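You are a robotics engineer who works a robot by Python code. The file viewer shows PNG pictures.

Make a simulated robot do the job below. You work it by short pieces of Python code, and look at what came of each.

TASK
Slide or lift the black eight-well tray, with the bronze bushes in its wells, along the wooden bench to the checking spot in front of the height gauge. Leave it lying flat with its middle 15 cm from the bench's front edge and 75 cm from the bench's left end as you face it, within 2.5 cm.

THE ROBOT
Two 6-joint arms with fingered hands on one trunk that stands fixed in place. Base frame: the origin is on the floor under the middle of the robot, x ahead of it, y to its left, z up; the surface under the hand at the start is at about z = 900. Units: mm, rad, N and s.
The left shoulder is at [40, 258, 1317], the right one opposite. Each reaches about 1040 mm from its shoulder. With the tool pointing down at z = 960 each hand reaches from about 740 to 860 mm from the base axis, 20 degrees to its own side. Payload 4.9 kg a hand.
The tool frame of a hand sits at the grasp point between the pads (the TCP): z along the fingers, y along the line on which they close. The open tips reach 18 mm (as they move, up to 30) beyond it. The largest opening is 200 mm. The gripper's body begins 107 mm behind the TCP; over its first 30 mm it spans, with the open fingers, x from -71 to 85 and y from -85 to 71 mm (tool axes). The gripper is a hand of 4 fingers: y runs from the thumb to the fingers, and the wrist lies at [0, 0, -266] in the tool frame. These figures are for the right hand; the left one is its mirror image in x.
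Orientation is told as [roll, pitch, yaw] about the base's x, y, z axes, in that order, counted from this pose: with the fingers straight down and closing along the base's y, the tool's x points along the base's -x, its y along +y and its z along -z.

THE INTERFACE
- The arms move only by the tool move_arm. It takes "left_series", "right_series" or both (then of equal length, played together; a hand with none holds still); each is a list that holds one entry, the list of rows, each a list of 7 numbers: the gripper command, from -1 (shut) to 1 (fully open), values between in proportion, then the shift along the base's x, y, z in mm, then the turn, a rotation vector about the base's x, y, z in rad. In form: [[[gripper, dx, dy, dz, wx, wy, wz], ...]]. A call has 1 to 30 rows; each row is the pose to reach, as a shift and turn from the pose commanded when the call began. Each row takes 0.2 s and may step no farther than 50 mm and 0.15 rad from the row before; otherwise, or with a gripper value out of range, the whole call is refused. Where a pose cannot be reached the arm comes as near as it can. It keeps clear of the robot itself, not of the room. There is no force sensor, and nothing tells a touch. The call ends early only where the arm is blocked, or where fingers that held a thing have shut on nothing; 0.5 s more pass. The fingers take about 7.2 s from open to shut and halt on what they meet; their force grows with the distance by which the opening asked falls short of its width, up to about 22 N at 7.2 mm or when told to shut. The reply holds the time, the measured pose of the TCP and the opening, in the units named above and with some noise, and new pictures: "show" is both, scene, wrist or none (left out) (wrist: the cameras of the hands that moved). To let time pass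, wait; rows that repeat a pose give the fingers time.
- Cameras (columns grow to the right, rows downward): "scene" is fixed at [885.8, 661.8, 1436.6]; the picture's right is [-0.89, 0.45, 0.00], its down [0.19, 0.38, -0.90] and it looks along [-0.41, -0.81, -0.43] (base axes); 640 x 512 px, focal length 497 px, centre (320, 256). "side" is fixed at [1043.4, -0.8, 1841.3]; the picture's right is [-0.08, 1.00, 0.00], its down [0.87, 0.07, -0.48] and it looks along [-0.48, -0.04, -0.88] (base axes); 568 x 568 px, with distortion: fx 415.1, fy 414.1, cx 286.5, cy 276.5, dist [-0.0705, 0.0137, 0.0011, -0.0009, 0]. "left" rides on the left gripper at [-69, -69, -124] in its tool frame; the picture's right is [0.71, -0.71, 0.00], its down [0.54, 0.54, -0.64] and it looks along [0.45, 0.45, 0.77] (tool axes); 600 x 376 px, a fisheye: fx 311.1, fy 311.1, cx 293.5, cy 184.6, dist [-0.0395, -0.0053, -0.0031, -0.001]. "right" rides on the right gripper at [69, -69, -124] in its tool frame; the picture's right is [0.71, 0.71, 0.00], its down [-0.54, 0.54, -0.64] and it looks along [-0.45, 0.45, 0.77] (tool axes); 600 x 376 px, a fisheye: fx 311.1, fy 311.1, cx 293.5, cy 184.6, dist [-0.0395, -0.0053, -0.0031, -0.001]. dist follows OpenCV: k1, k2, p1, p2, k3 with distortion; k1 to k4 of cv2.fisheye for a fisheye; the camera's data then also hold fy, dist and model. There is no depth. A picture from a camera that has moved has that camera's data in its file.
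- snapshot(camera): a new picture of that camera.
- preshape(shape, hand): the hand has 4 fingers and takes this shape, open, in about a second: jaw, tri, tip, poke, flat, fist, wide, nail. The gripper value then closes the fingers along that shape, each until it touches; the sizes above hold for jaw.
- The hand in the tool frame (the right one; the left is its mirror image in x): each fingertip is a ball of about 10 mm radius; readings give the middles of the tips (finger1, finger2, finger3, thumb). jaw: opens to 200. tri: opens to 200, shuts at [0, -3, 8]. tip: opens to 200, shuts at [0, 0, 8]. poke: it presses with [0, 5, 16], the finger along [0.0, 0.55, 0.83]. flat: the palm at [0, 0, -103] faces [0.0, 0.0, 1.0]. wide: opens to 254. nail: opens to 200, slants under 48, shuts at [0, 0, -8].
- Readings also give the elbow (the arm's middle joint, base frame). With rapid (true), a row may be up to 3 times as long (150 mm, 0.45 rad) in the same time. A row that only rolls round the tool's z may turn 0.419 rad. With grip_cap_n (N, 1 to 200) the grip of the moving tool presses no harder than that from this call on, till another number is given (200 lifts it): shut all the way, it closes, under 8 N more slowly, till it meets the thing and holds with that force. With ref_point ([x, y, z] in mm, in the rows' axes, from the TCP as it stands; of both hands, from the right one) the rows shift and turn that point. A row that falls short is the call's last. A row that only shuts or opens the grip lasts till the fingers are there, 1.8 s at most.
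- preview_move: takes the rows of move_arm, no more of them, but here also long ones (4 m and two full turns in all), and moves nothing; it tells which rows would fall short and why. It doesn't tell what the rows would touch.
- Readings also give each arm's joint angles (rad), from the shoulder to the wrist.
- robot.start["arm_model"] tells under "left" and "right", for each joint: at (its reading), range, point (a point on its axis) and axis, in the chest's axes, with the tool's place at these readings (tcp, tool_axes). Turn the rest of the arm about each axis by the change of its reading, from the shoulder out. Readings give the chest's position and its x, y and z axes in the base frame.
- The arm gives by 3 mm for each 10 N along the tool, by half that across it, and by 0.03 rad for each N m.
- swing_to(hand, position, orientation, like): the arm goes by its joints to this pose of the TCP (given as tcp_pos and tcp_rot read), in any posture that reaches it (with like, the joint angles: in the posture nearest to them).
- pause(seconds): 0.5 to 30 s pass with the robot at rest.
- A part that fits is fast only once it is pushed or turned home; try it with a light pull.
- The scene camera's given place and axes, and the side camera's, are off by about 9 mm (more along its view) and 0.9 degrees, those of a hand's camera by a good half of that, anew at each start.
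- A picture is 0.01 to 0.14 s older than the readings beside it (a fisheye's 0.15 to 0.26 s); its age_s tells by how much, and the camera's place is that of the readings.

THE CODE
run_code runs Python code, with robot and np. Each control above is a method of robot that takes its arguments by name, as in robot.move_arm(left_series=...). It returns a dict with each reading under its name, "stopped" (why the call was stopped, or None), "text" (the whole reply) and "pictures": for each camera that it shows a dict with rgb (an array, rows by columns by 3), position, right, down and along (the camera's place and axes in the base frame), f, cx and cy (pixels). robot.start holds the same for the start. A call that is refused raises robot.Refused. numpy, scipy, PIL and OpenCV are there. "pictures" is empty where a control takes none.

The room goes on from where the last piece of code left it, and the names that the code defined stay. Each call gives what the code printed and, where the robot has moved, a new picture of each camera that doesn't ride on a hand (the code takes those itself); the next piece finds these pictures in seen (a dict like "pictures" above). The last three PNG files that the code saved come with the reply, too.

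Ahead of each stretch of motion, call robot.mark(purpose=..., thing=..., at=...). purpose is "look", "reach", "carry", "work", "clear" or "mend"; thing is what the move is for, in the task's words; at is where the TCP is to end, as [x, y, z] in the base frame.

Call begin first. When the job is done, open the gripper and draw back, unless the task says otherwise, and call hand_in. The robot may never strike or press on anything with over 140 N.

Request:
begin()

```text
The code runs in /workdir/runs/start0.
t: 0.0
left_tcp_pos: [442.9, 406.0, 1085.9]
left_tcp_rot: [0.002, -0.002, 0.0]
left_grip_width: 199.8
left_shape: jaw
left_fingertips: [[-109.6, 0.1, 7.6], [0.3, 110.7, 8.2], [109.7, 0.5, 8.2], [0.2, -110.5, 7.6]]
left_joint angles: [-0.215, 2.253, 0.0, 2.129, -1.412, 1.222, -1.41]
left_elbow: [120.5, 545.2, 1538.1]
right_tcp_pos: [478.3, -542.6, 1086.1]
right_tcp_rot: [0.001, 0.0, -0.543]
right_grip_width: 199.7
right_shape: jaw
right_fingertips: [[109.6, 0.6, 8.2], [0.1, 109.1, 8.3], [-108.7, -0.4, 8.4], [-0.1, -110.2, 8.1]]
right_joint angles: [-0.162, 1.923, 0.0, 1.829, 2.34, -1.58, -0.311]
right_elbow: [94.8, -609.5, 1440.8]
chest position: [-0.3, 0.3, 1317.5]
chest axes: [[1.0, 0.0, 0.0], [0.0, 1.0, 0.0], [0.0, 0.0, 1.0]]
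at 0 s; pictures: scene, side
```

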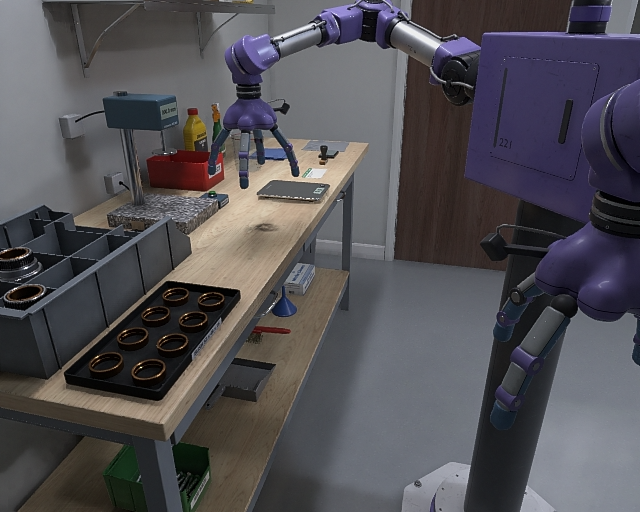

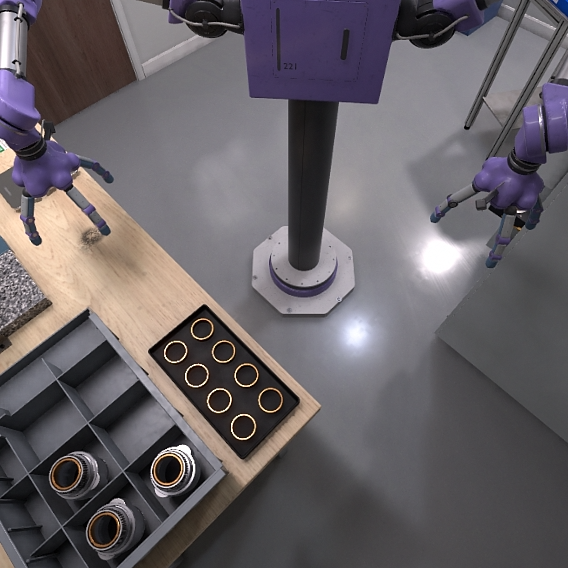

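```python
from PIL import Image
import cv2, json
print(robot.start.keys())
print(robot.start['arm_model'])
P={}
for c in ['scene','side','left','right']:
    r=robot.snapshot(camera=c)
    p=r['pictures'][c]; P[c]=p
    print(c,{k:v for k,v in p.items() if k!='rgb'})
def sv(n,a,s=2): Image.fromarray(np.asarray(a).astype(np.uint8)).resize((int(a.shape[1]*s),int(a.shape[0]*s)),Image.LANCZOS).save(n)
sv('scene.png',P['scene']['rgb'],2);sv('side.png',P['side']['rgb'],2);sv('right.png',P['right']['rgb'],2)
```

```text
dict_keys(['stopped', 'text', 't', 'left_tcp_pos', 'left_tcp_rot', 'left_grip_width', 'left_shape', 'left_fingertips', 'left_joint angles', 'left_elbow', 'right_tcp_pos', 'right_tcp_rot', 'right_grip_width', 'right_shape', 'right_fingertips', 'right_joint angles', 'right_elbow', 'chest position', 'chest axes', 'pictures', 'arm_model'])
{'left': {'at': [-0.2138, 2.2527, 0.0, 2.12983, -1.41249, 1.22173, -1.40988], 'range': [[-1.15192, 2.96706], [-0.40143, 2.56563], [0.0, 0.0], [0.03491, 2.51327], [-2.86234, 2.86234], [-2.86234, 2.86234], [-3.00197, 3.00197]], 'point': [[40.0, 181.6, 0.0], [40.0, 258.1, 0.0], [55.0, 345.0, 69.0], [121.9, 547.8, 222.9], [239.1, 516.9, 171.8], [444.0, 405.6, 34.8], [444.0, 405.6, -20.2]], 'axis': [[0.0, -1.0, 0.0], [0.9772, 0.0, -0.2122], [0.0, 0.0, 0.0], [-0.1647, 0.6303, -0.7587], [-0.7576, 0.4117, 0.5066], [0.1387, 0.8548, 0.5001], [0.0, 0.0001, 1.0]], 'slides': [False, False, False, False, False, False, False], 'tcp': [444.0, 405.6, -230.9], 'tool_axes': [[-1.0, 0.0, 0.0], [0.0, 1.0, -0.0001], [0.0, -0.0001, -1.0]]}, 'right': {'at': [-0.16232, 1.92388, 0.0, 1.82823, 2.34084, -1.58022, -0.30997], 'range': [[-1.15192, 2.96706], [-0.40143, 2.56563], [0.0, 0.0], [0.03491, 2.51327], [-2.86234, 2.86234], [-2.86234, 2.86234], [-3.00197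, 3.00197]], 'point': [[40.0, -181.7, 0.0], [40.0, -258.1, 0.0], [46.3, -363.2, 38.2], [93.2, -608.3, 122.0], [222.9, -607.6, 100.6], [477.2, -542.9, 34.8], [477.2, -542.9, -20.2]], 'axis': [[0.0, -1.0, 0.0], [-0.9869, 0.0, 0.1615], [0.0, 0.0, 0.0], [0.1516, 0.3458, 0.926], [0.9401, 0.2389, -0.2431], [0.5686, -0.653, -0.5002], [0.0, 0.0, -1.0]], 'slides': [False, False, False, False, False, False, False], 'tcp': [477.2, -542.9, -230.9], 'tool_axes': [[-0.8555, 0.5179, 0.0], [0.5179, 0.8555, 0.0], [0.0, 0.0, -1.0]]}}
scene {'position': array([ 885.8,  661.8, 1436.6]), 'right': array([-0.8936,  0.4489,  0.    ]), 'down': array([ 0.1931,  0.3845, -0.9027]), 'along': array([-0.4052, -0.8067, -0.4303]), 'f': 497.3, 'cx': 320.0, 'cy': 256.0, 'age_s': 0.076}
side {'position': array([ 1.0434e+03, -8.0000e-01,  1.8413e+03]), 'right': array([-0.0762,  0.9971,  0.    ]), 'down': array([ 0.8749,  0.0668, -0.4798]), 'along': array([-0.4784, -0.0365, -0.8774]), 'f': 415.1, 'cx': 286.5, 'cy': 276.5, 'fy': 414.1, 'dist': array([-0.0705,  0.0137,  0.0011, -0.0009,  0.    ]), 'model': 'radial', 'age_s': 0.099}
left {'position': array([ 513. ,  338.2, 1211.6]), 'right': array([-7.066e-01, -7.076e-01, -3.000e-04]), 'down': array([-0.5413,  0.5405,  0.6442]), 'along': array([-0.4556,  0.4554, -0.7649]), 'f': 311.1, 'cx': 293.5, 'cy': 184.6, 'fy': 311.1, 'dist': array([-0.0395, -0.0053, -0.0031, -0.001 ]), 'model': 'fisheye', 'age_s': 0.231}
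right {'position': array([ 382.8, -566. , 1209.2]), 'right': array([-2.382e-01,  9.712e-01, -9.000e-04]), 'down': array([0.7443, 0.1832, 0.6422]), 'along': array([ 0.6239,  0.1523, -0.7665]), 'f': 311.1, 'cx': 293.5, 'cy': 184.6, 'fy': 311.1, 'dist': array([-0.0395, -0.0053, -0.0031, -0.001 ]), 'model': 'fisheye', 'age_s': 0.219}
at 0 s; pictures: scene.png, side.png, right.png
```

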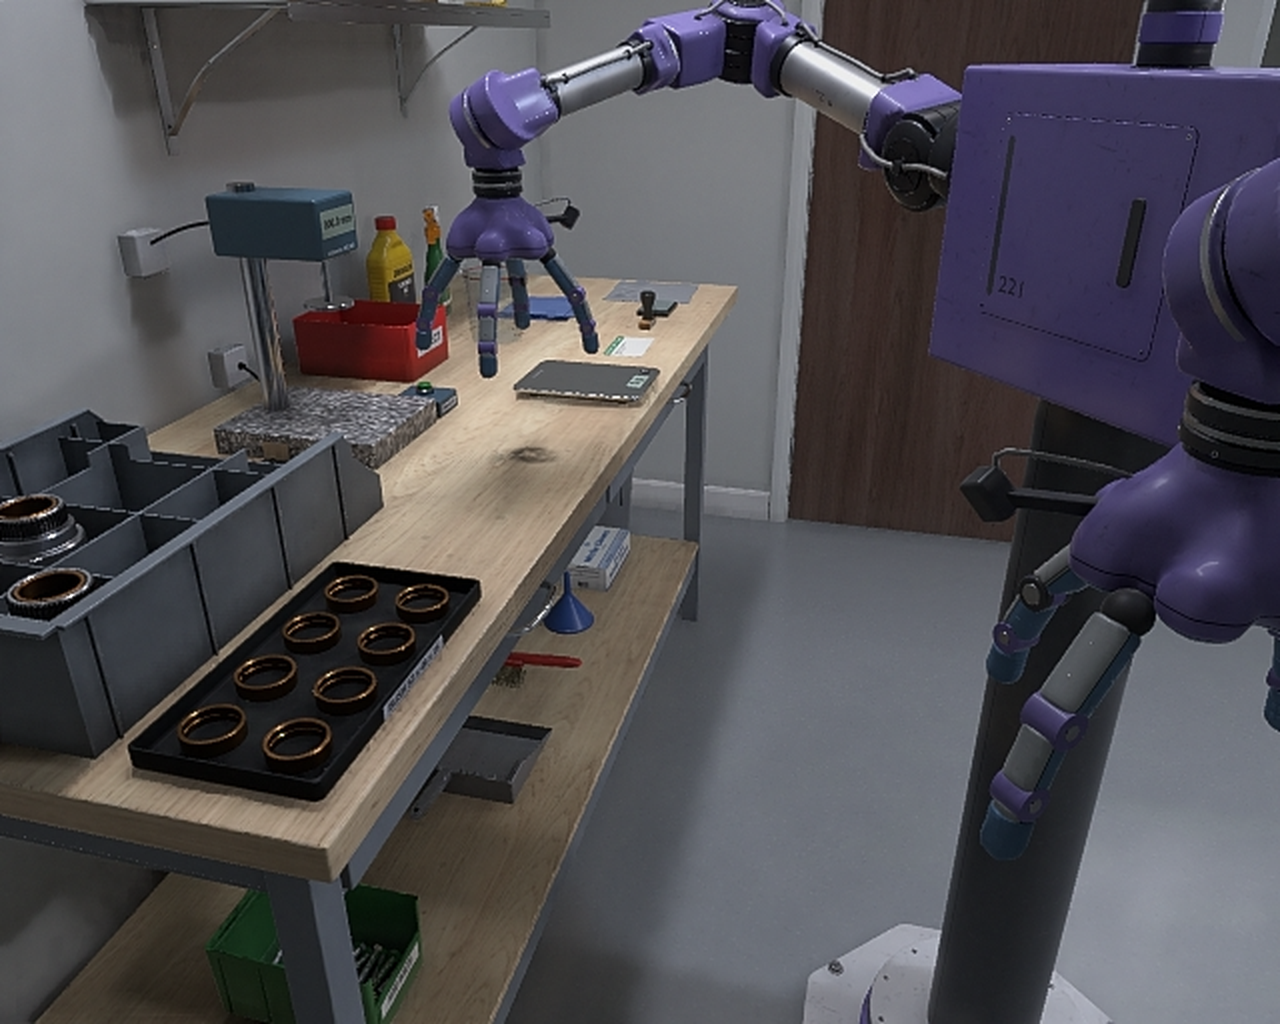

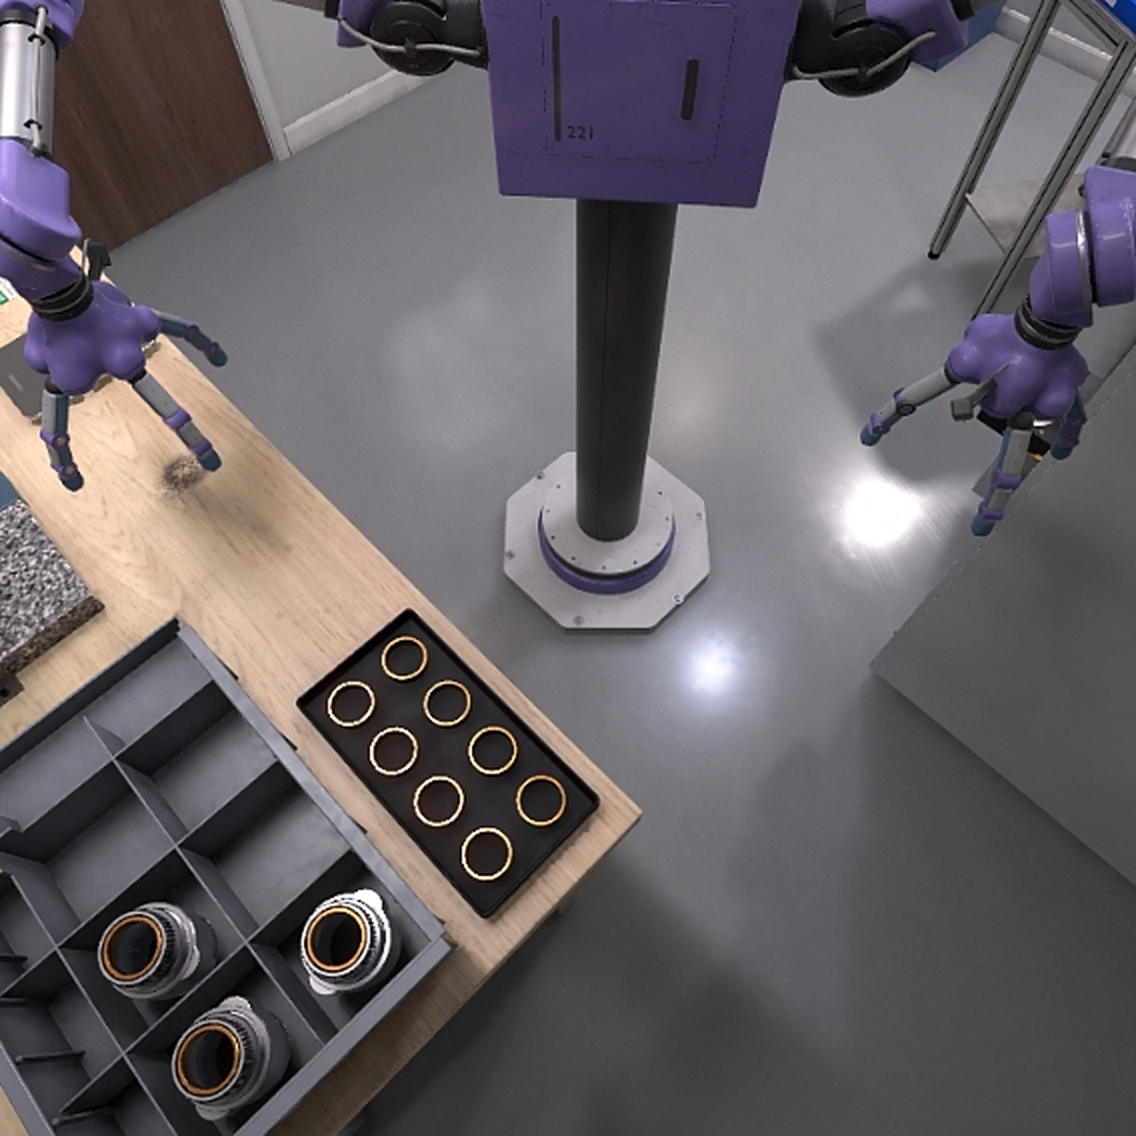

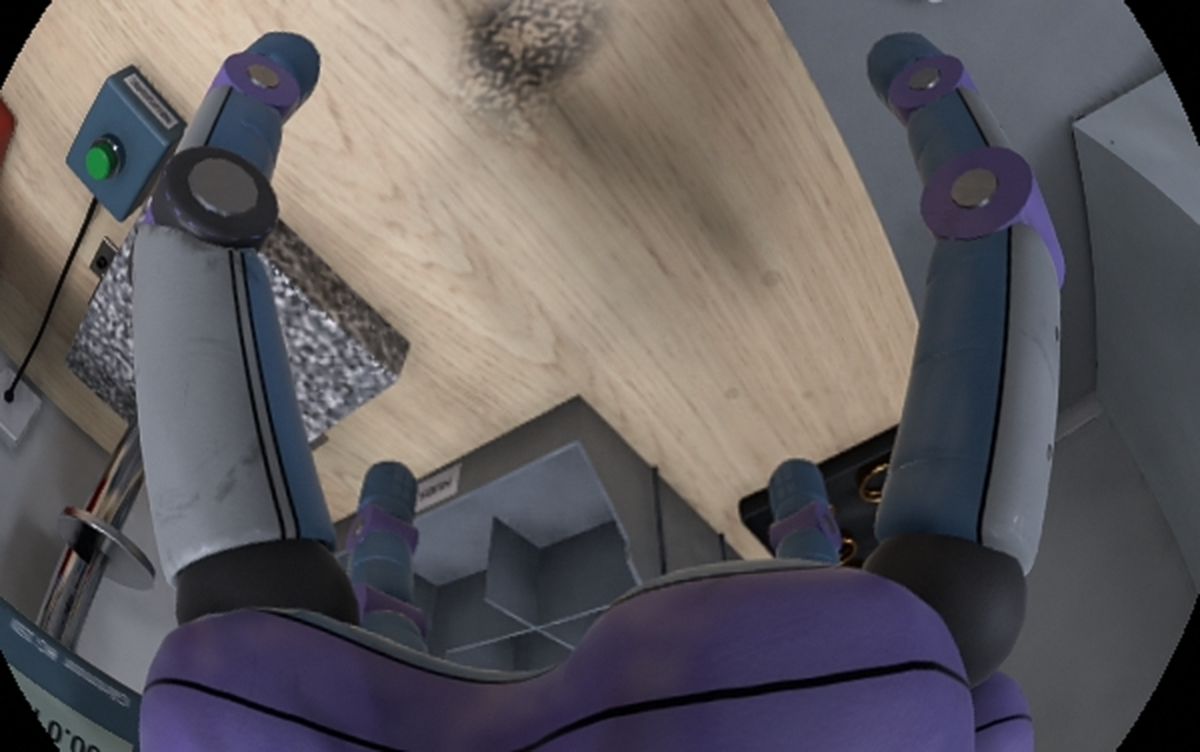

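```python
from PIL import ImageDraw
def avg(c,n=6):
    L=[robot.snapshot(camera=c)['pictures'][c] for _ in range(n)]
    p=dict(L[-1]); p['rgb']=np.mean([l['rgb'] for l in L],0); return p
for c in ['scene','side','left','right']: P[c]=avg(c)
def crop(n,p,x0,y0,x1,y1,s=5,gam=0.7,pts=None,grid=True):
    a=(np.clip(np.asarray(p['rgb'],float)/255,0,1)**gam*255).astype(np.uint8)[y0:y1,x0:x1]
    im=Image.fromarray(a).resize(((x1-x0)*s,(y1-y0)*s),Image.BICUBIC)
    d=ImageDraw.Draw(im)
    if grid:
      for x in range((x0+19)//20*20,x1,20):
        X=(x-x0+.5)*s; d.line([(X,0),(X,8)],fill=(0,255,0)); d.text((X+2,8),str(x),fill=(0,255,0))
        for y in range((y0+19)//20*20,y1,20):
            Y=(y-y0+.5)*s; d.ellipse([X-1,Y-1,X+1,Y+1],fill=(0,255,0))
      for y in range((y0+19)//20*20,y1,20):
        Y=(y-y0+.5)*s; d.line([(0,Y),(8,Y)],fill=(0,255,0)); d.text((10,Y-5),str(y),fill=(0,255,0))
    if pts is not None:
        for u,v in pts:
            X=(u-x0+.5)*s;Y=(v-y0+.5)*s; d.ellipse([X-2,Y-2,X+2,Y+2],fill=(255,0,0))
    im.save(n)
crop('a.png',P['scene'],40,260,270,450,5)
crop('b.png',P['side'],130,285,340,490,5)
sv('left.png',P['left']['rgb'],2)
```

```text
at 0 s; pictures: a.png, b.png, left.png
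```

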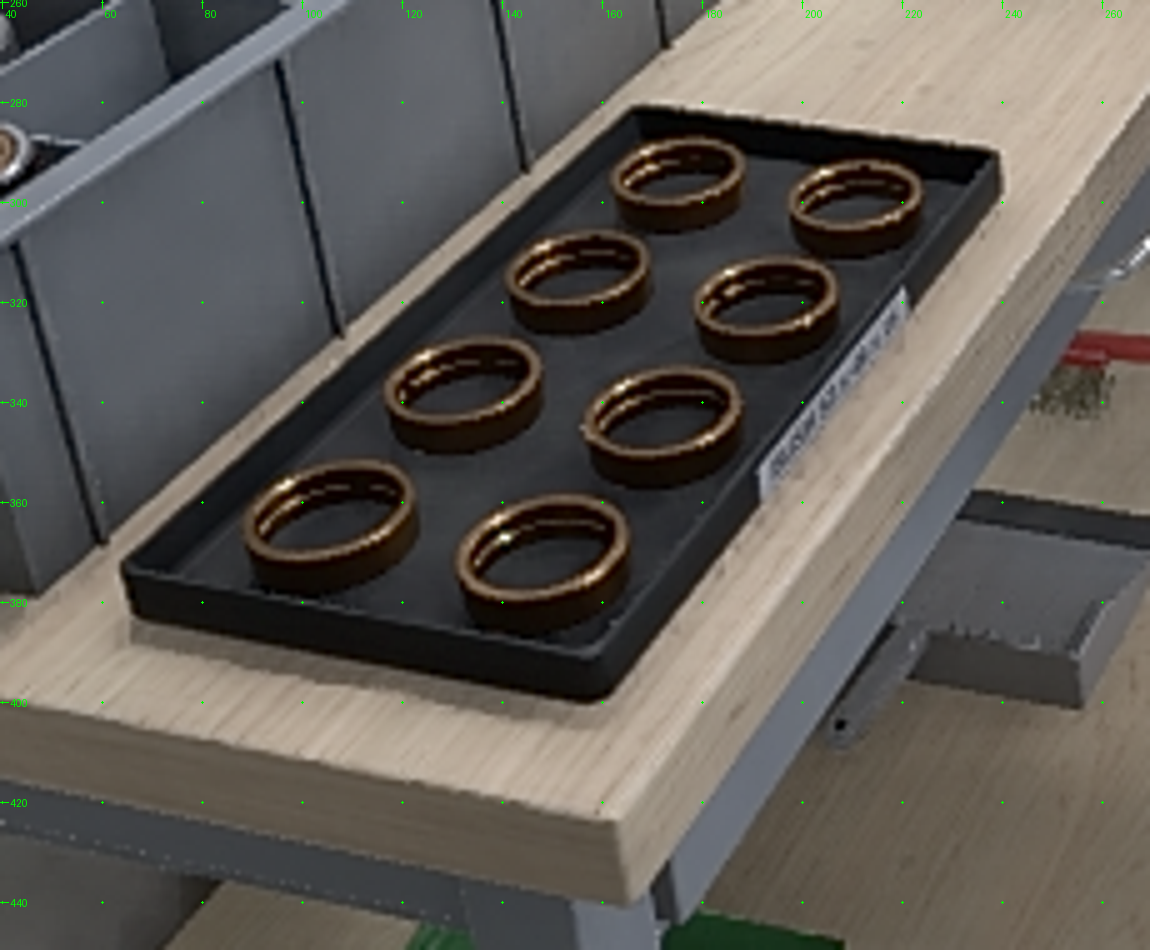

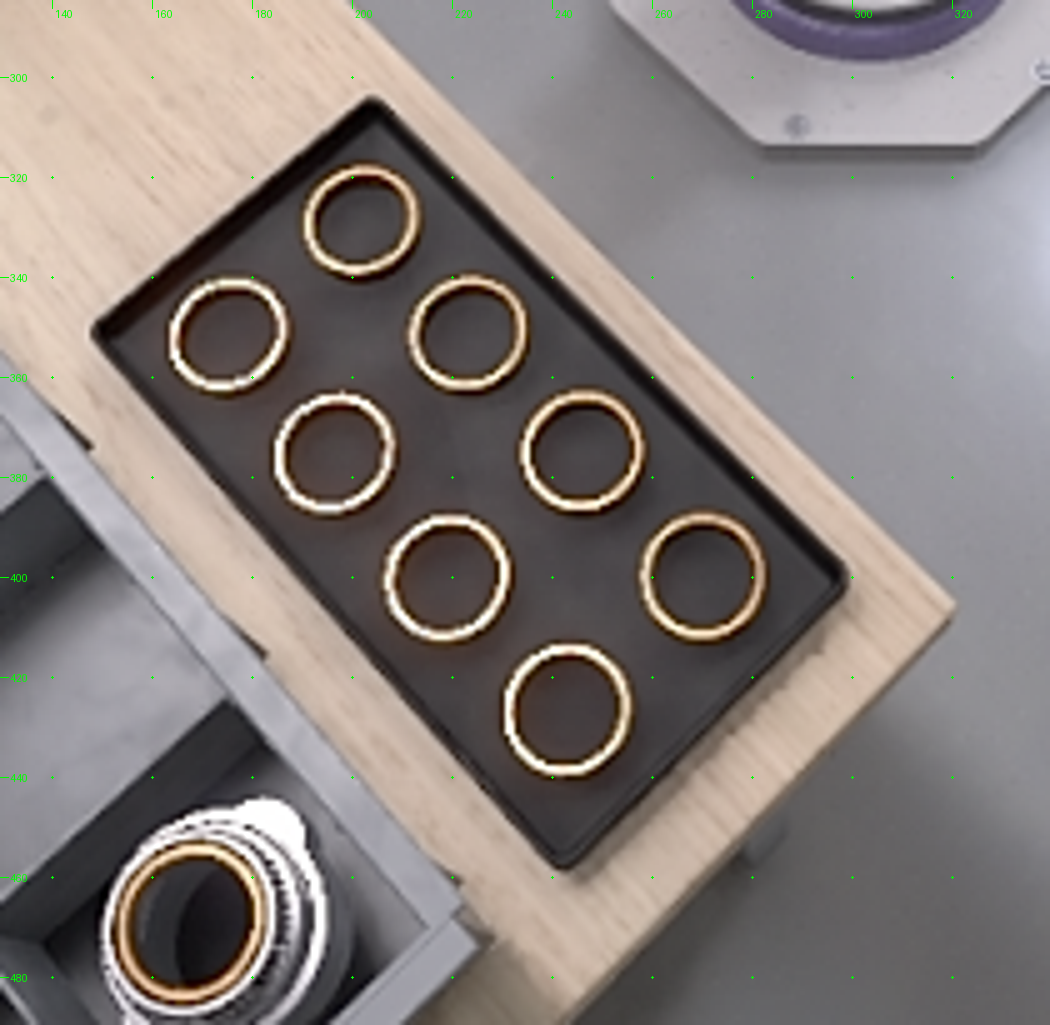

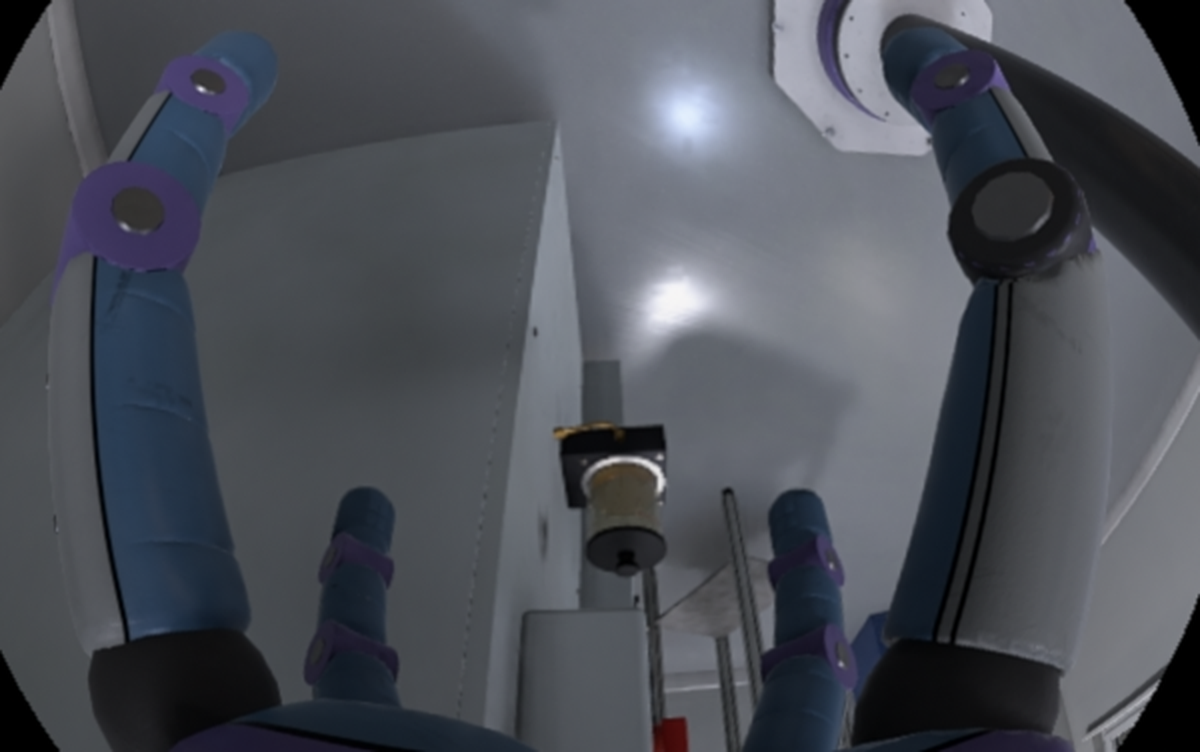

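```python
from scipy.spatial.transform import Rotation as Rot
from scipy.optimize import least_squares
np.set_printoptions(precision=1,suppress=True,linewidth=150)
def KD(p):
    K=np.array([[p['f'],0,p['cx']],[0,p.get('fy',p['f']),p['cy']],[0,0,1.]]);return K,np.array(p.get('dist',np.zeros(5)),float)
def RM(p):
    R=np.array([p['right'],p['down'],p['along']]).T
    u,s,v=np.linalg.svd(R);return u@v
def ray(p,uv):
    K,D=KD(p);x=np.array(uv,float).reshape(1,1,2)
    n=(cv2.fisheye.undistortPoints(x,K,D) if p.get('model')=='fisheye' else cv2.undistortPoints(x,K,D)).ravel()
    d=RM(p)@np.array([n[0],n[1],1]);return np.array(p['position'],float),d/np.linalg.norm(d)
def proj(p,X):
    K,D=KD(p);X=np.array(X,float).reshape(-1,3);c=(X-p['position'])@RM(p)
    if p.get('model')=='fisheye':
        r=np.hypot(c[:,0],c[:,1]);th=np.arctan2(r,c[:,2]);td=th*(1+D[0]*th**2+D[1]*th**4+D[2]*th**6+D[3]*th**8)
        return np.c_[K[0,0]*td*c[:,0]/r+K[0,2],K[1,1]*td*c[:,1]/r+K[1,2]]
    return cv2.projectPoints(c.reshape(-1,1,3),np.zeros(3),np.zeros(3),K,D)[0].reshape(-1,2)
def onz(p,uv,z):
    o,d=ray(p,uv);return o+d*(z-o[2])/d[2]
def tri(*obs):
    A=np.zeros((3,3));b=np.zeros(3);rs=[ray(p,uv) for p,uv in obs]
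    for o,d in rs:
        M=np.eye(3)-np.outer(d,d);A+=M;b+=M@o
    X=np.linalg.solve(A,b);return X,[round(float(np.linalg.norm(np.cross(X-o,d))),1) for o,d in rs]
R0=np.diag([-1.,1,-1])
def toolR(rpy): return Rot.from_euler('xyz',rpy).as_matrix()@R0
def tips(r,h='right'): return np.array(r[h+'_tcp_pos'])+np.array(r[h+'_fingertips'])@toolR(r[h+'_tcp_rot']).T
A=lambda x,y:(40+x/5-.5,260+y/5-.5)
B=lambda x,y:(130+x/5-.5,285+y/5-.5)
pairs={'bench':(A(620,822),B(957,604)),'tFL':(A(603,655),B(851,574)),'tBL':(A(118,567),B(563,873)),'tFR':(A(1002,150),B(373,92)),'tBR':(A(636,104),B(88,330)),
'b1':(A(543,549),B(703,576)),'b2':(A(663,412),B(582,451)),'b3':(A(767,295),B(468,333)),'b4':(A(856,194),B(361,220)),
'b5':(A(331,512),B(567,709)),'b6':(A(464,381),B(448,578)),'b7':(A(579,268),B(335,453)),'b8':(A(679,171),B(229,335))}
for k,(a,b) in pairs.items(): print(k,*tri((P['scene'],a),(P['side'],b)),onz(P['scene'],a,900),onz(P['side'],b,900))
S=robot.start
T=np.r_[tips(S),tips(S,'left')];print(T)
crop('a.png',P['scene'],190,90,380,250,6,pts=proj(P['scene'],T))
crop('b.png',P['side'],0,120,180,350,5,pts=proj(P['side'],T))
crop('c.png',P['side'],230,160,560,330,4,pts=proj(P['side'],np.r_[T,[[0,0,0]]]))
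print(proj(P['scene'],T),proj(P['side'],T))
```

```text
bench [845.9  61.1 895.9] [3.4, 3.4] [842.9  64.6 900. ] [850.2  61.2 900. ]
tFL [839.8  12.7 918.5] [4.5, 4.5] [833.6 -12.1 900. ] [840.4  13.4 900. ]
tBL [971.9 -98.2 920.7] [4.5, 4.5] [ 970.8 -130.1  900. ] [974.9 -99.6 900. ]
tFR [ 627.1 -235.2  919.3] [2.5, 2.5] [ 614.5 -270.3  900. ] [ 621.1 -239.9  900. ]
tBR [ 757.6 -348.2  918.3] [3.2, 3.2] [ 749.7 -385.9  900. ] [ 755.3 -354.6  900. ]
b1 [846.4 -52.  916.4] [3.4, 3.4] [841.7 -75.9 900. ] [846.3 -52.5 900. ]
b2 [ 795.1 -111.6  916.7] [3.3, 3.3] [ 788.7 -138.   900. ] [ 794.  -113.3  900. ]
b3 [ 743.7 -171.   916.8] [3.6, 3.6] [ 735.3 -199.8  900. ] [ 742.  -173.8  900. ]
b4 [ 692.3 -230.2  917.1] [3.4, 3.4] [ 682.2 -261.6  900. ] [ 689.5 -234.1  900. ]
b5 [ 906.9 -104.8  916. ] [3.6, 3.6] [ 903.9 -129.7  900. ] [ 908.2 -106.1  900. ]
b6 [ 855.9 -163.7  916.6] [3.6, 3.6] [ 851.3 -191.7  900. ] [ 856.3 -166.1  900. ]
b7 [ 804.7 -222.9  917.1] [3.6, 3.6] [ 798.3 -253.9  900. ] [ 804.1 -226.6  900. ]
b8 [ 753.6 -282.   917.1] [3.7, 3.7] [ 745.3 -315.3  900. ] [ 752.2 -286.8  900. ]
[[ 384.8 -485.4 1077.9]
 [ 534.6 -449.1 1077.9]
 [ 571.2 -599.1 1077.7]
 [ 421.4 -637.  1077.9]
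 [ 552.5  406.1 1078.5]
 [ 442.6  516.7 1077.9]
 [ 333.2  406.5 1077.5]
 [ 442.7  295.5 1078.1]]
[[293.9 173. ]
 [242.9 184.6]
 [211.  171.2]
 [259.9 161.1]
 [503.8 417.2]
 [684.9 457.2]
 [642.7 357.5]
 [503.  332.8]] [[110.  178.1]
 [106.6 228.8]
 [ 38.9 238.5]
 [ 46.6 186.9]
 [489.6 260. ]
 [528.4 223. ]
 [474.7 183.7]
 [434.4 216.2]]
at 0 s; pictures: a.png, b.png, c.png
```

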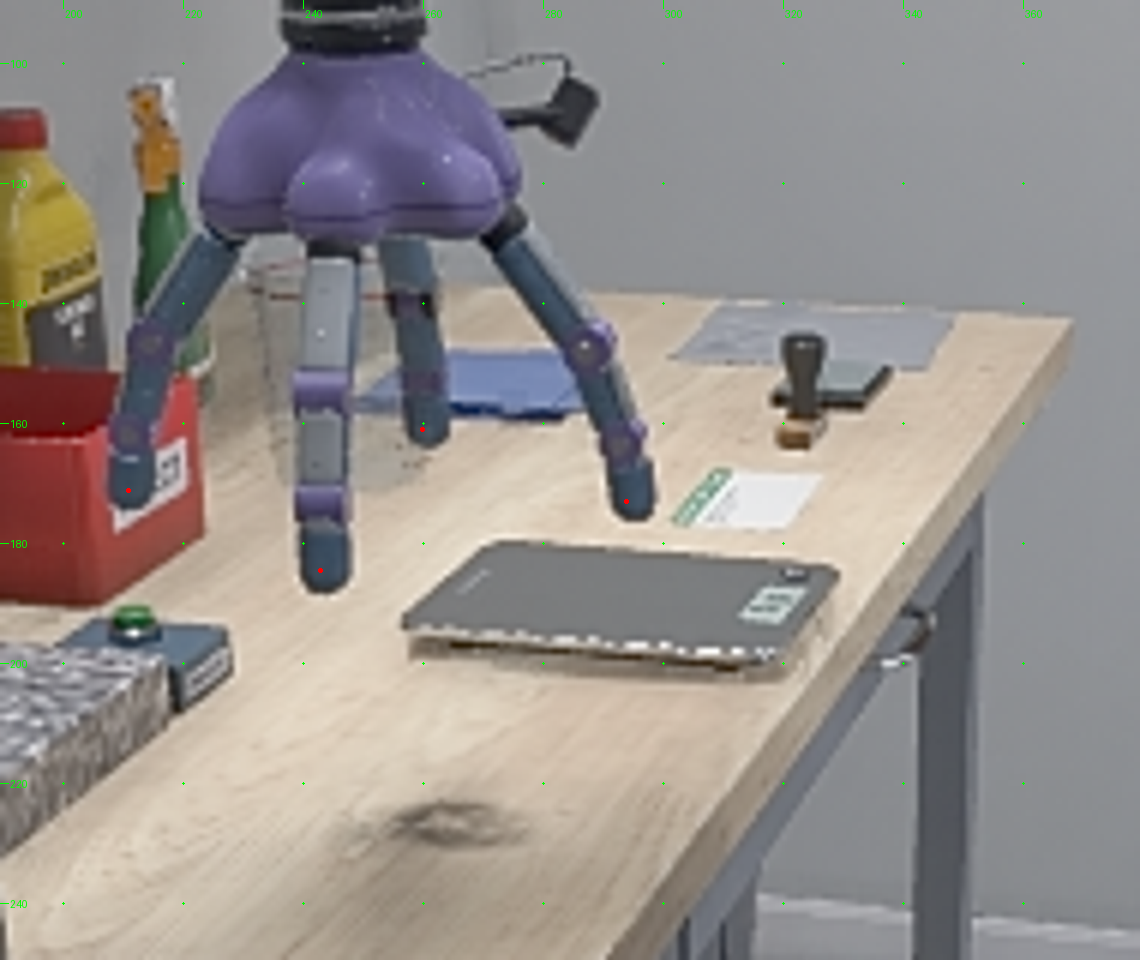

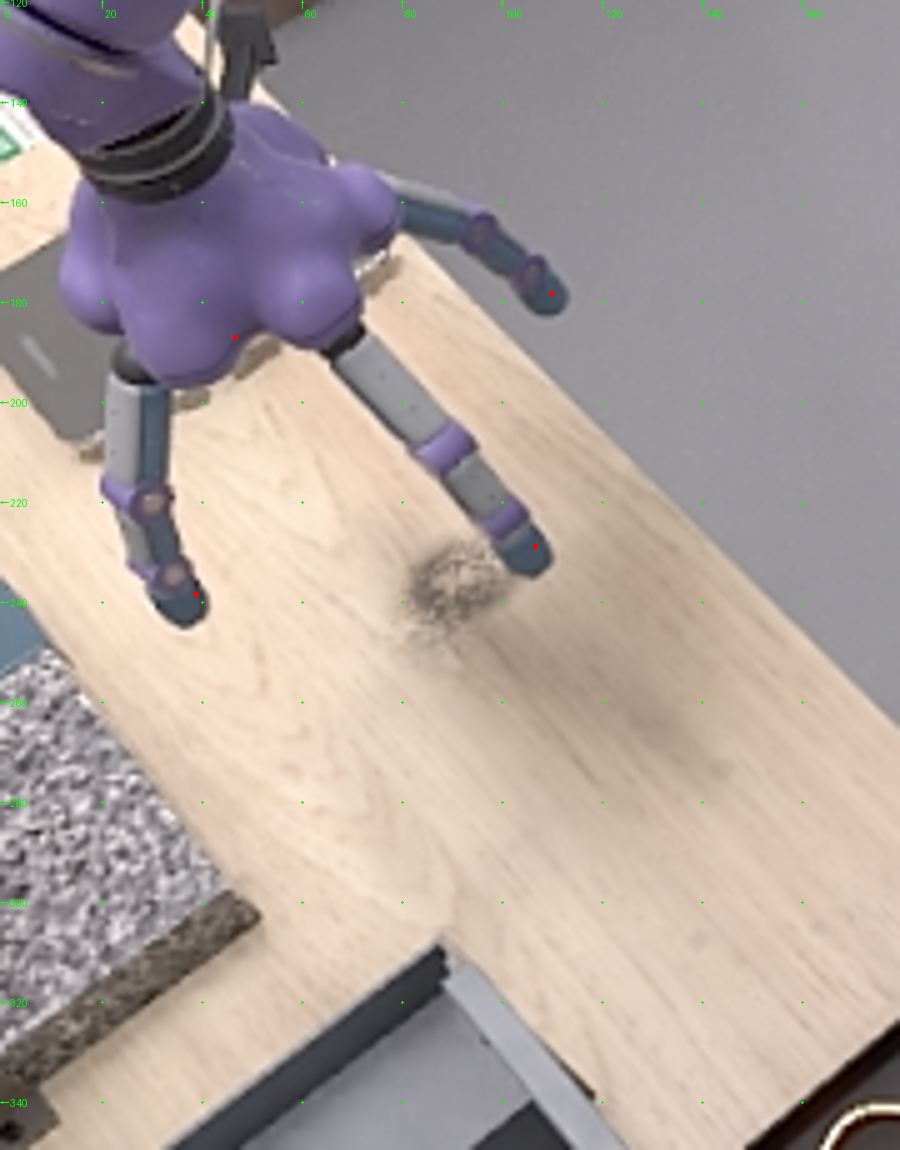

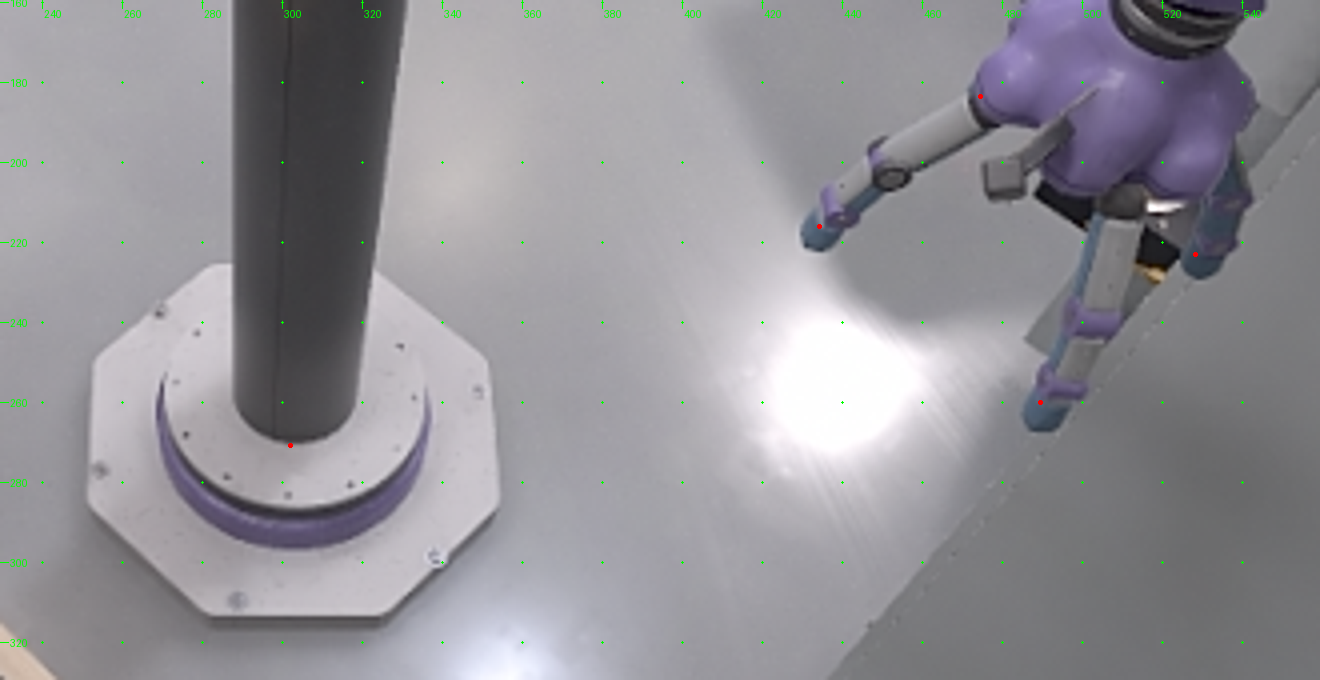

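```python
crop('a.png',P['scene'],0,180,240,400,5)
crop('b.png',P['scene'],470,290,640,450,5,pts=proj(P['scene'],T))
crop('c.png',P['scene'],80,70,250,250,6)
```

```text
at 0 s; pictures: a.png, b.png, c.png
```

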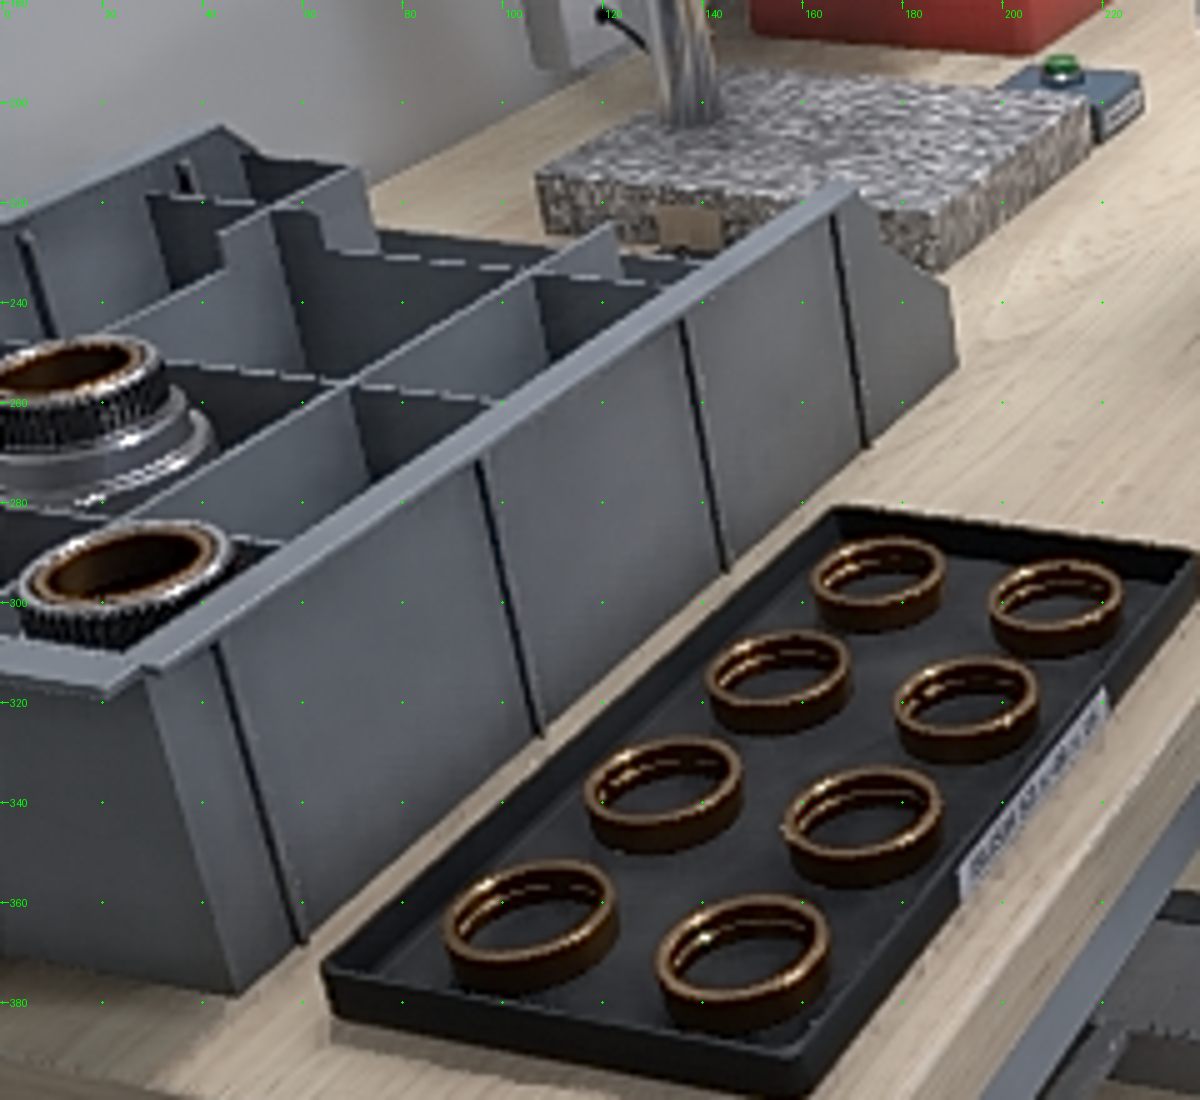

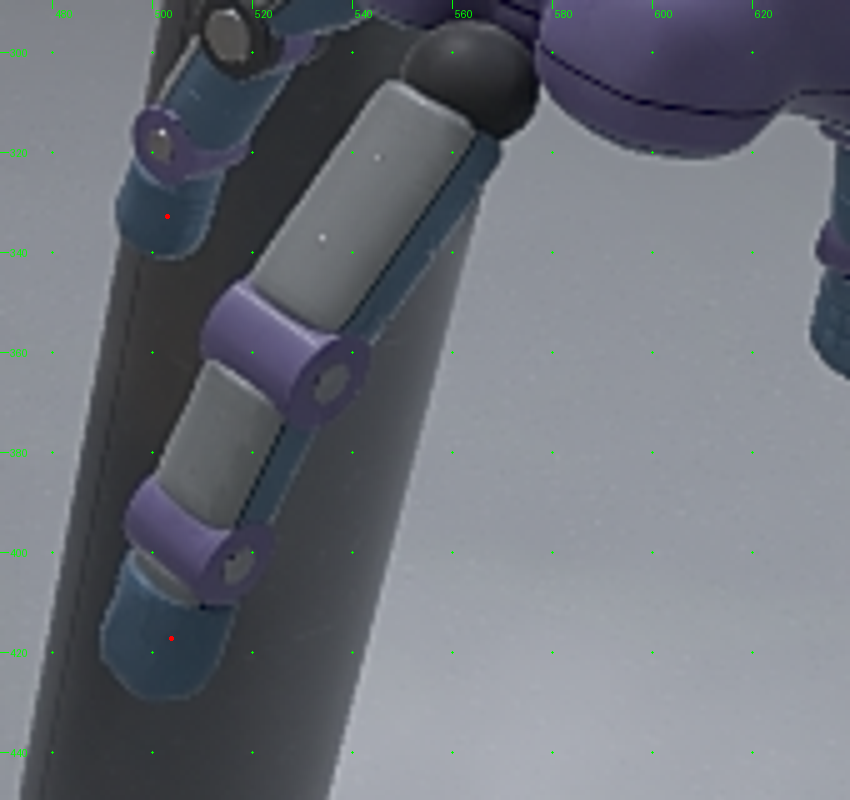

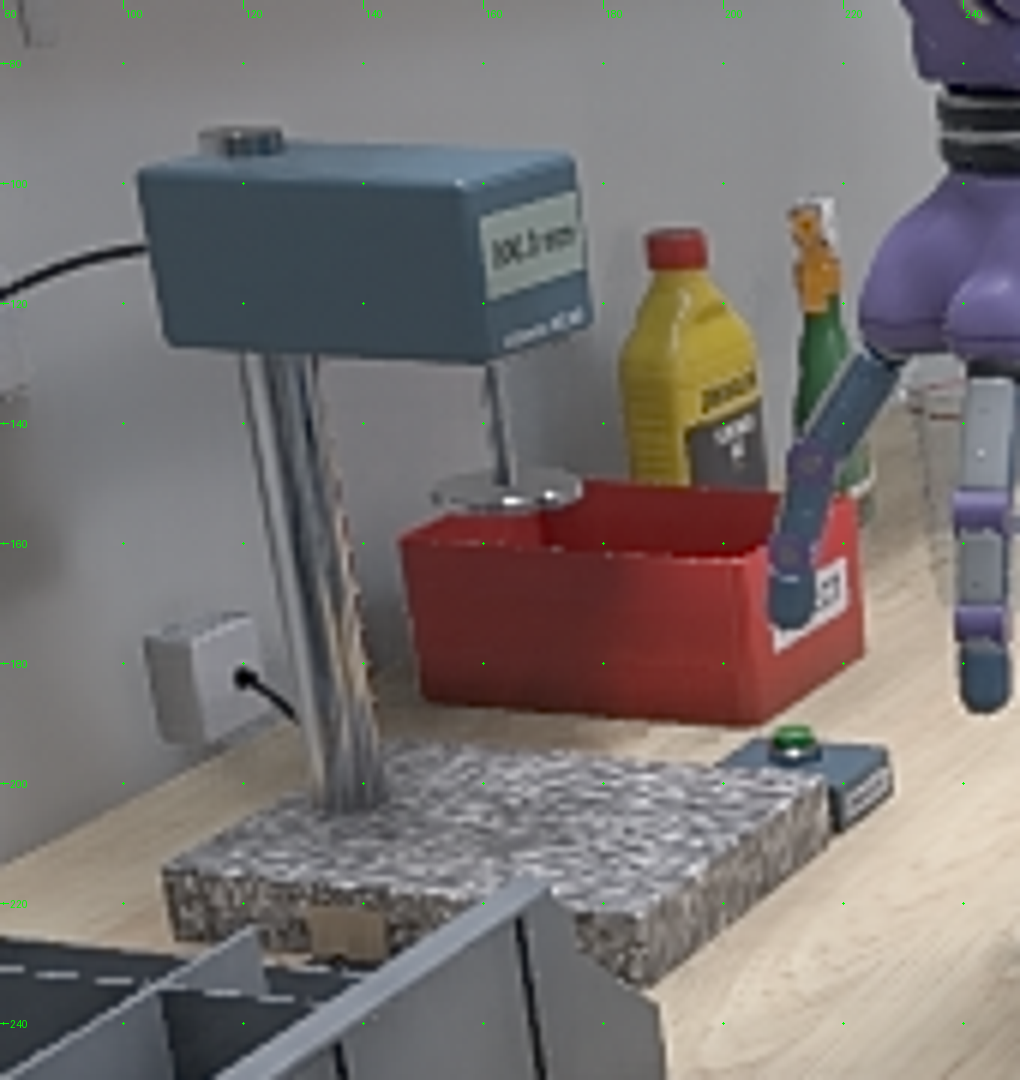

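```python
def C(x0,y0,s): return lambda x,y:(x0+x/s-.5,y0+y/s-.5)
Sa=C(190,90,6);Sb=C(0,120,5);Sc=C(230,160,4);Sd=C(0,180,5);Se=C(470,290,5);Sf=C(80,70,6);H=C(0,0,2)
known=[('scene',T[0],Sa(633,499)),('scene',T[1],Sa(325,568)),('scene',T[2],Sa(130,488)),('scene',T[3],Sa(428,427)),
('scene',T[4],Se(163,638)),('scene',T[7],Se(163,214)),
('side',T[0],Sb(547,294)),('side',T[1],Sb(528,553)),('side',T[2],Sb(184,603)),('side',T[4],Sc(1041,413)),('side',T[5],Sc(1200,260)),('side',T[7],Sc(818,233)),
('side',np.zeros(3)+[0,0,10],Sc(293,436))]
com={k:{'scene':a,'side':b} for k,(a,b) in pairs.items()}
flat={'stain':{'scene':Sa(452,822),'side':Sb(455,585),'right':H(535,40)},
'gran':{'scene':Sf(643,990),'side':Sb(261,915),'right':H(410,345)},
'crate':{'scene':Sd(959,364),'right':H(580,394)},
'rib1':{'scene':Sd(868,447),'side':Sb(596,1100),'right':H(654,466)},
'rib2':{'scene':Sd(727,572),'side':B(92,448),'right':H(722,534)},
'rib3':{'scene':Sd(542,737),'side':B(267,657)},
'rib4':{'scene':Sd(304,943),'side':B(462,884)},
'spot1':{'side':Sb(700,938),'right':H(731,393)},
'spot2':{'side':Sb(722,768),'right':H(771,278)}}
from scipy.ndimage import map_coordinates, gaussian_filter
def edge(p,a,b,n=12,w=4):
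    im=np.asarray(p['rgb'],float); a=np.array(a,float);b=np.array(b,float);t=(b-a)/np.linalg.norm(b-a);nn=np.array([-t[1],t[0]]);out=[]
    for s in np.linspace(0,1,n):
        c=a+(b-a)*s;ks=np.arange(-w,w+.01,.1)
        pr=np.mean([map_coordinates(im[...,0],[(c[1]+j*t[1]+ks*nn[1]),(c[0]+j*t[0]+ks*nn[0])],order=3) for j in range(-3,4)],0)
        g=np.abs(np.gradient(gaussian_filter(pr,4)));out.append(c+nn*ks[np.argmax(g)])
    return np.array(out)
fe={'side':edge(P['side'],(88,174),(315,400)),'scene':edge(P['scene'],(168,417),(364,147),w=2.5),'right':np.array([H(770,2),H(815,110),H(867,218),H(905,300)])}
fe['right']=np.r_[edge(P['right'],H(778,18),H(840,160),4),edge(P['right'],H(850,180),H(908,305),4)]
le={'side':edge(P['side'],(316,410),(168,560),w=3),'scene':edge(P['scene'],(5,393),(158,423),w=3)}
def adj(p,x):
    q=dict(p);R=Rot.from_rotvec(x[3:]).as_matrix()@RM(p);q['position']=np.array(p['position'])+x[:3];q['right'],q['down'],q['along']=R.T;return q
cams=['scene','side','right']
def unpack(x): return {c:adj(P[c],x[6*i:6*i+6]) for i,c in enumerate(cams)},x[18:21],x[21]
def res(x):
    Q,c0,th=unpack(x);u=np.array([np.cos(th),np.sin(th),0]);v=np.array([-u[1],u[0],0]);r=[]
    for i,c in enumerate(cams):
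        k=1 if c!='right' else .6
        r+=list(x[6*i:6*i+3]/(7*k))+list(x[6*i+3:6*i+6]/(.01*k))
    for c,X,uv in known: r+=list((proj(Q[c],X)[0]-uv)/(.7 if np.linalg.norm(X-Q[c]['position'])>700 else 1.5))
    for k,o in com.items():
        X=c0 if k=='bench' else tri(*[(Q[c],uv) for c,uv in o.items()])[0]
        for c,uv in o.items(): r+=list((proj(Q[c],X)[0]-uv)/(.7 if k[0]=='b' else 1.5))
    for k,o in flat.items():
        X=np.mean([onz(Q[c],uv,c0[2]) for c,uv in o.items()],0)
        for c,uv in o.items(): r+=list((proj(Q[c],X)[0]-uv)/(4 if k=='stain' else 1.5))
    for c,pts in fe.items(): r+=[(onz(Q[c],uv,c0[2])-c0)@v/3 for uv in pts]
    for c,pts in le.items(): r+=[(onz(Q[c],uv,c0[2])-c0)@u/3 for uv in pts]
    r.append((c0[2]-900)/5)
    return np.array(r)
x0=np.r_[np.zeros(18),846,61,900,np.arctan2(-248,-213)]
sol=least_squares(res,x0,x_scale=np.r_[[5,5,5,.01,.01,.01]*3,5,5,5,.01],loss='soft_l1')
Q,c0,th=unpack(sol.x);U=np.array([np.cos(th),np.sin(th),0]);V=np.array([-U[1],U[0],0]);Z=np.array([0,0,1.])
print(sol.x[:18].reshape(3,6)*[1,1,1,57.3,57.3,57.3],c0,np.degrees(th),U*1000,V*1000);print(res(sol.x))
def tob(X): X=np.array(X,float);d=X-c0;return np.stack([d@U,d@V,X[...,2]],-1)
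def fromb(u,v,z): X=c0+u*U+v*V;X[2]=z;return X
for k,o in com.items():
    X,e=tri(*[(Q[c],uv) for c,uv in o.items()]);print(k,X,tob(X),e)
for k,o in flat.items(): print(k,[tob(onz(Q[c],uv,c0[2])) for c,uv in o.items()])
print('tray bottom',[tob(onz(Q['scene'],uv,c0[2])) for uv in [A(130,615),A(600,705),A(1002,192)]])
print('crate top',tob(tri((Q['scene'],Sd(160,670)),(Q['side'],B(460,905)))[0]),tob(tri((Q['scene'],Sd(857,185)),(Q['side'],Sb(478,962)))[0]))
print('scale',[tob(onz(Q['scene'],uv,c0[2])) for uv in [Sa(410,655),Sa(780,680)]],'gran',tob(onz(Q['scene'],Sf(830,838),c0[2])))
print('target',fromb(750,150,900),'tcp',tob(S['right_tcp_pos']))
```

```text
[[  0.3   1.7   1.4   0.1   0.1   0.2]
 [-12.3   4.6   0.9  -0.1  -0.4   0.2]
 [ -5.1  -3.6  14.7   0.    0.   -0.1]] [844.5  64.5 897.9] -130.6391990750699 [-651.3 -758.8    0. ] [ 758.8 -651.3    0. ]
[ 0.   0.2  0.2  0.2  0.2  0.3 -1.8  0.7  0.1 -0.1 -0.7  0.3 -1.2 -0.9  3.5  0.   0.1 -0.4 -0.2 -0.2  0.3 -0.3  1.3 -0.6  0.1 -0.2  0.4 -0.1  0.3
  0.5 -1.   1.  -0.8  0.2  0.6 -0.2  0.  -0.5 -0.4  0.5  0.6  0.2 -0.3  0.8 -0.7 -0.2  0.3  0.3 -0.4  0.2 -0.  -0.3 -0.4  0.2 -0.  -0.3  0.2 -0.1
 -0.   0.2  0.1 -0.  -0.   0.1  0.1 -0.   0.   0.1  0.1 -0.1 -0.   0.1 -0.2  0.1  0.  -0.1 -0.1  0.   0.  -0.1 -0.   0.  -0.  -0.  -0.1  0.   0.
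 -0.  -0.1  0.   0.  -0.1 -0.2  0.1  0.  -0.2 -0.   0.1  0.2 -0.3 -1.2  0.3  0.4  0.1 -0.3  0.5 -0.6 -0.5  0.2  0.2 -1.2 -0.1  0.1  0.6 -0.9 -0.4
 -0.5  0.1  0.3  0.5 -0.6 -0.  -0.6 -0.  -0.1  0.4 -0.6 -0.2 -0.1  0.7 -1.  -0.2 -0.2 -0.2  0.3  0.3 -0.  -0.2 -0.1  0.4  0.2  0.3  0.3  0.3  0.2
  0.2  0.2  0.1  0.1  0.1  0.1 -0.1 -0.3 -0.2  0.  -0.1 -0.1  0.  -0.1 -0.1 -0.1 -0.5 -0.4 -0.5 -0.6 -0.4  0.   3.1  2.9  2.6  0.  -0.2 -0.2 -0.1
 -0.1 -0.  -0.1 -0.1  0.2  0.1  1.2  0.7 -0.1  0.3 -1.4 -0.3 -0.4 -0.2 -0.1 -0.2 -0.2 -0.  -0.2  0.   0.1 -0.3 -0.4]
bench [843.9  64.2 897. ] [  0.7  -0.2 897. ] [0.0, 0.0]
tFL [837.9  15.8 919.6] [ 41.3  26.7 919.6] [1.0, 1.0]
tBL [970.  -94.4 921.2] [ 38.9 198.7 921.2] [0.9, 0.9]
tFR [ 626.6 -231.9  920.6] [366.9  27.8 920.6] [0.6, 0.6]
tBR [ 756.9 -344.5  919.1] [367.5 199.9 919.1] [0.3, 0.3]
b1 [844.6 -48.7 917.4] [ 85.9  73.8 917.4] [0.1, 0.1]
b2 [ 793.6 -108.3  917.8] [164.4  73.9 917.8] [0.1, 0.1]
b3 [ 742.5 -167.8  917.9] [242.7  73.9 917.9] [0.2, 0.2]
b4 [ 691.6 -226.9  918.3] [320.7  73.7 918.3] [0.1, 0.1]
b5 [ 905.1 -101.2  916.7] [ 86.3 153.9 916.7] [0.0, 0.0]
b6 [ 854.4 -160.2  917.4] [164.1 153.8 917.4] [0.1, 0.1]
b7 [ 803.5 -219.4  917.9] [242.2 153.8 917.9] [0.1, 0.1]
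b8 [ 752.7 -278.5  918. ] [320.1 153.8 918. ] [0.3, 0.3]
stain [array([764.2, 117.1, 897.9]), array([759.2, 119.9, 897.9]), array([759. , 111.4, 897.9])]
gran [array([655. , 306. , 897.9]), array([655.7, 301.9, 897.9]), array([652.8, 303.8, 897.9])]
crate [array([552.7, 239.3, 897.9]), array([549.3, 235.6, 897.9])]
rib1 [array([457. , 237.4, 897.9]), array([449.3, 233.4, 897.9]), array([452.4, 233.6, 897.9])]
rib2 [array([334.3, 236.8, 897.9]), array([330.1, 232.8, 897.9]), array([330.3, 233. , 897.9])]
rib3 [array([202.8, 235.6, 897.9]), array([199. , 233.3, 897.9])]
rib4 [array([ 72.9, 236.8, 897.9]), array([ 67.7, 233.1, 897.9])]
spot1 [array([484.1, 146.7, 897.9]), array([486.4, 147.1, 897.9])]
spot2 [array([556.5,  81.3, 897.9]), array([558.1,  80.2, 897.9])]
tray bottom [array([ 43.3, 202.6, 897.9]), array([ 43.1,  31. , 897.9]), array([369.5,  31. , 897.9])]
crate top [  43.4  231.2 1026.1] [ 464.4  228.  1029.8]
scale [array([988.7, 222.7, 897.9]), array([1000.2,   14.9,  897.9])] gran [862.9 308.3 897.9]
target [ 469.9 -602.3  900. ] tcp [ 699.2  117.5 1086.1]
at 0 s; pictures: none, as the robot has not moved
```

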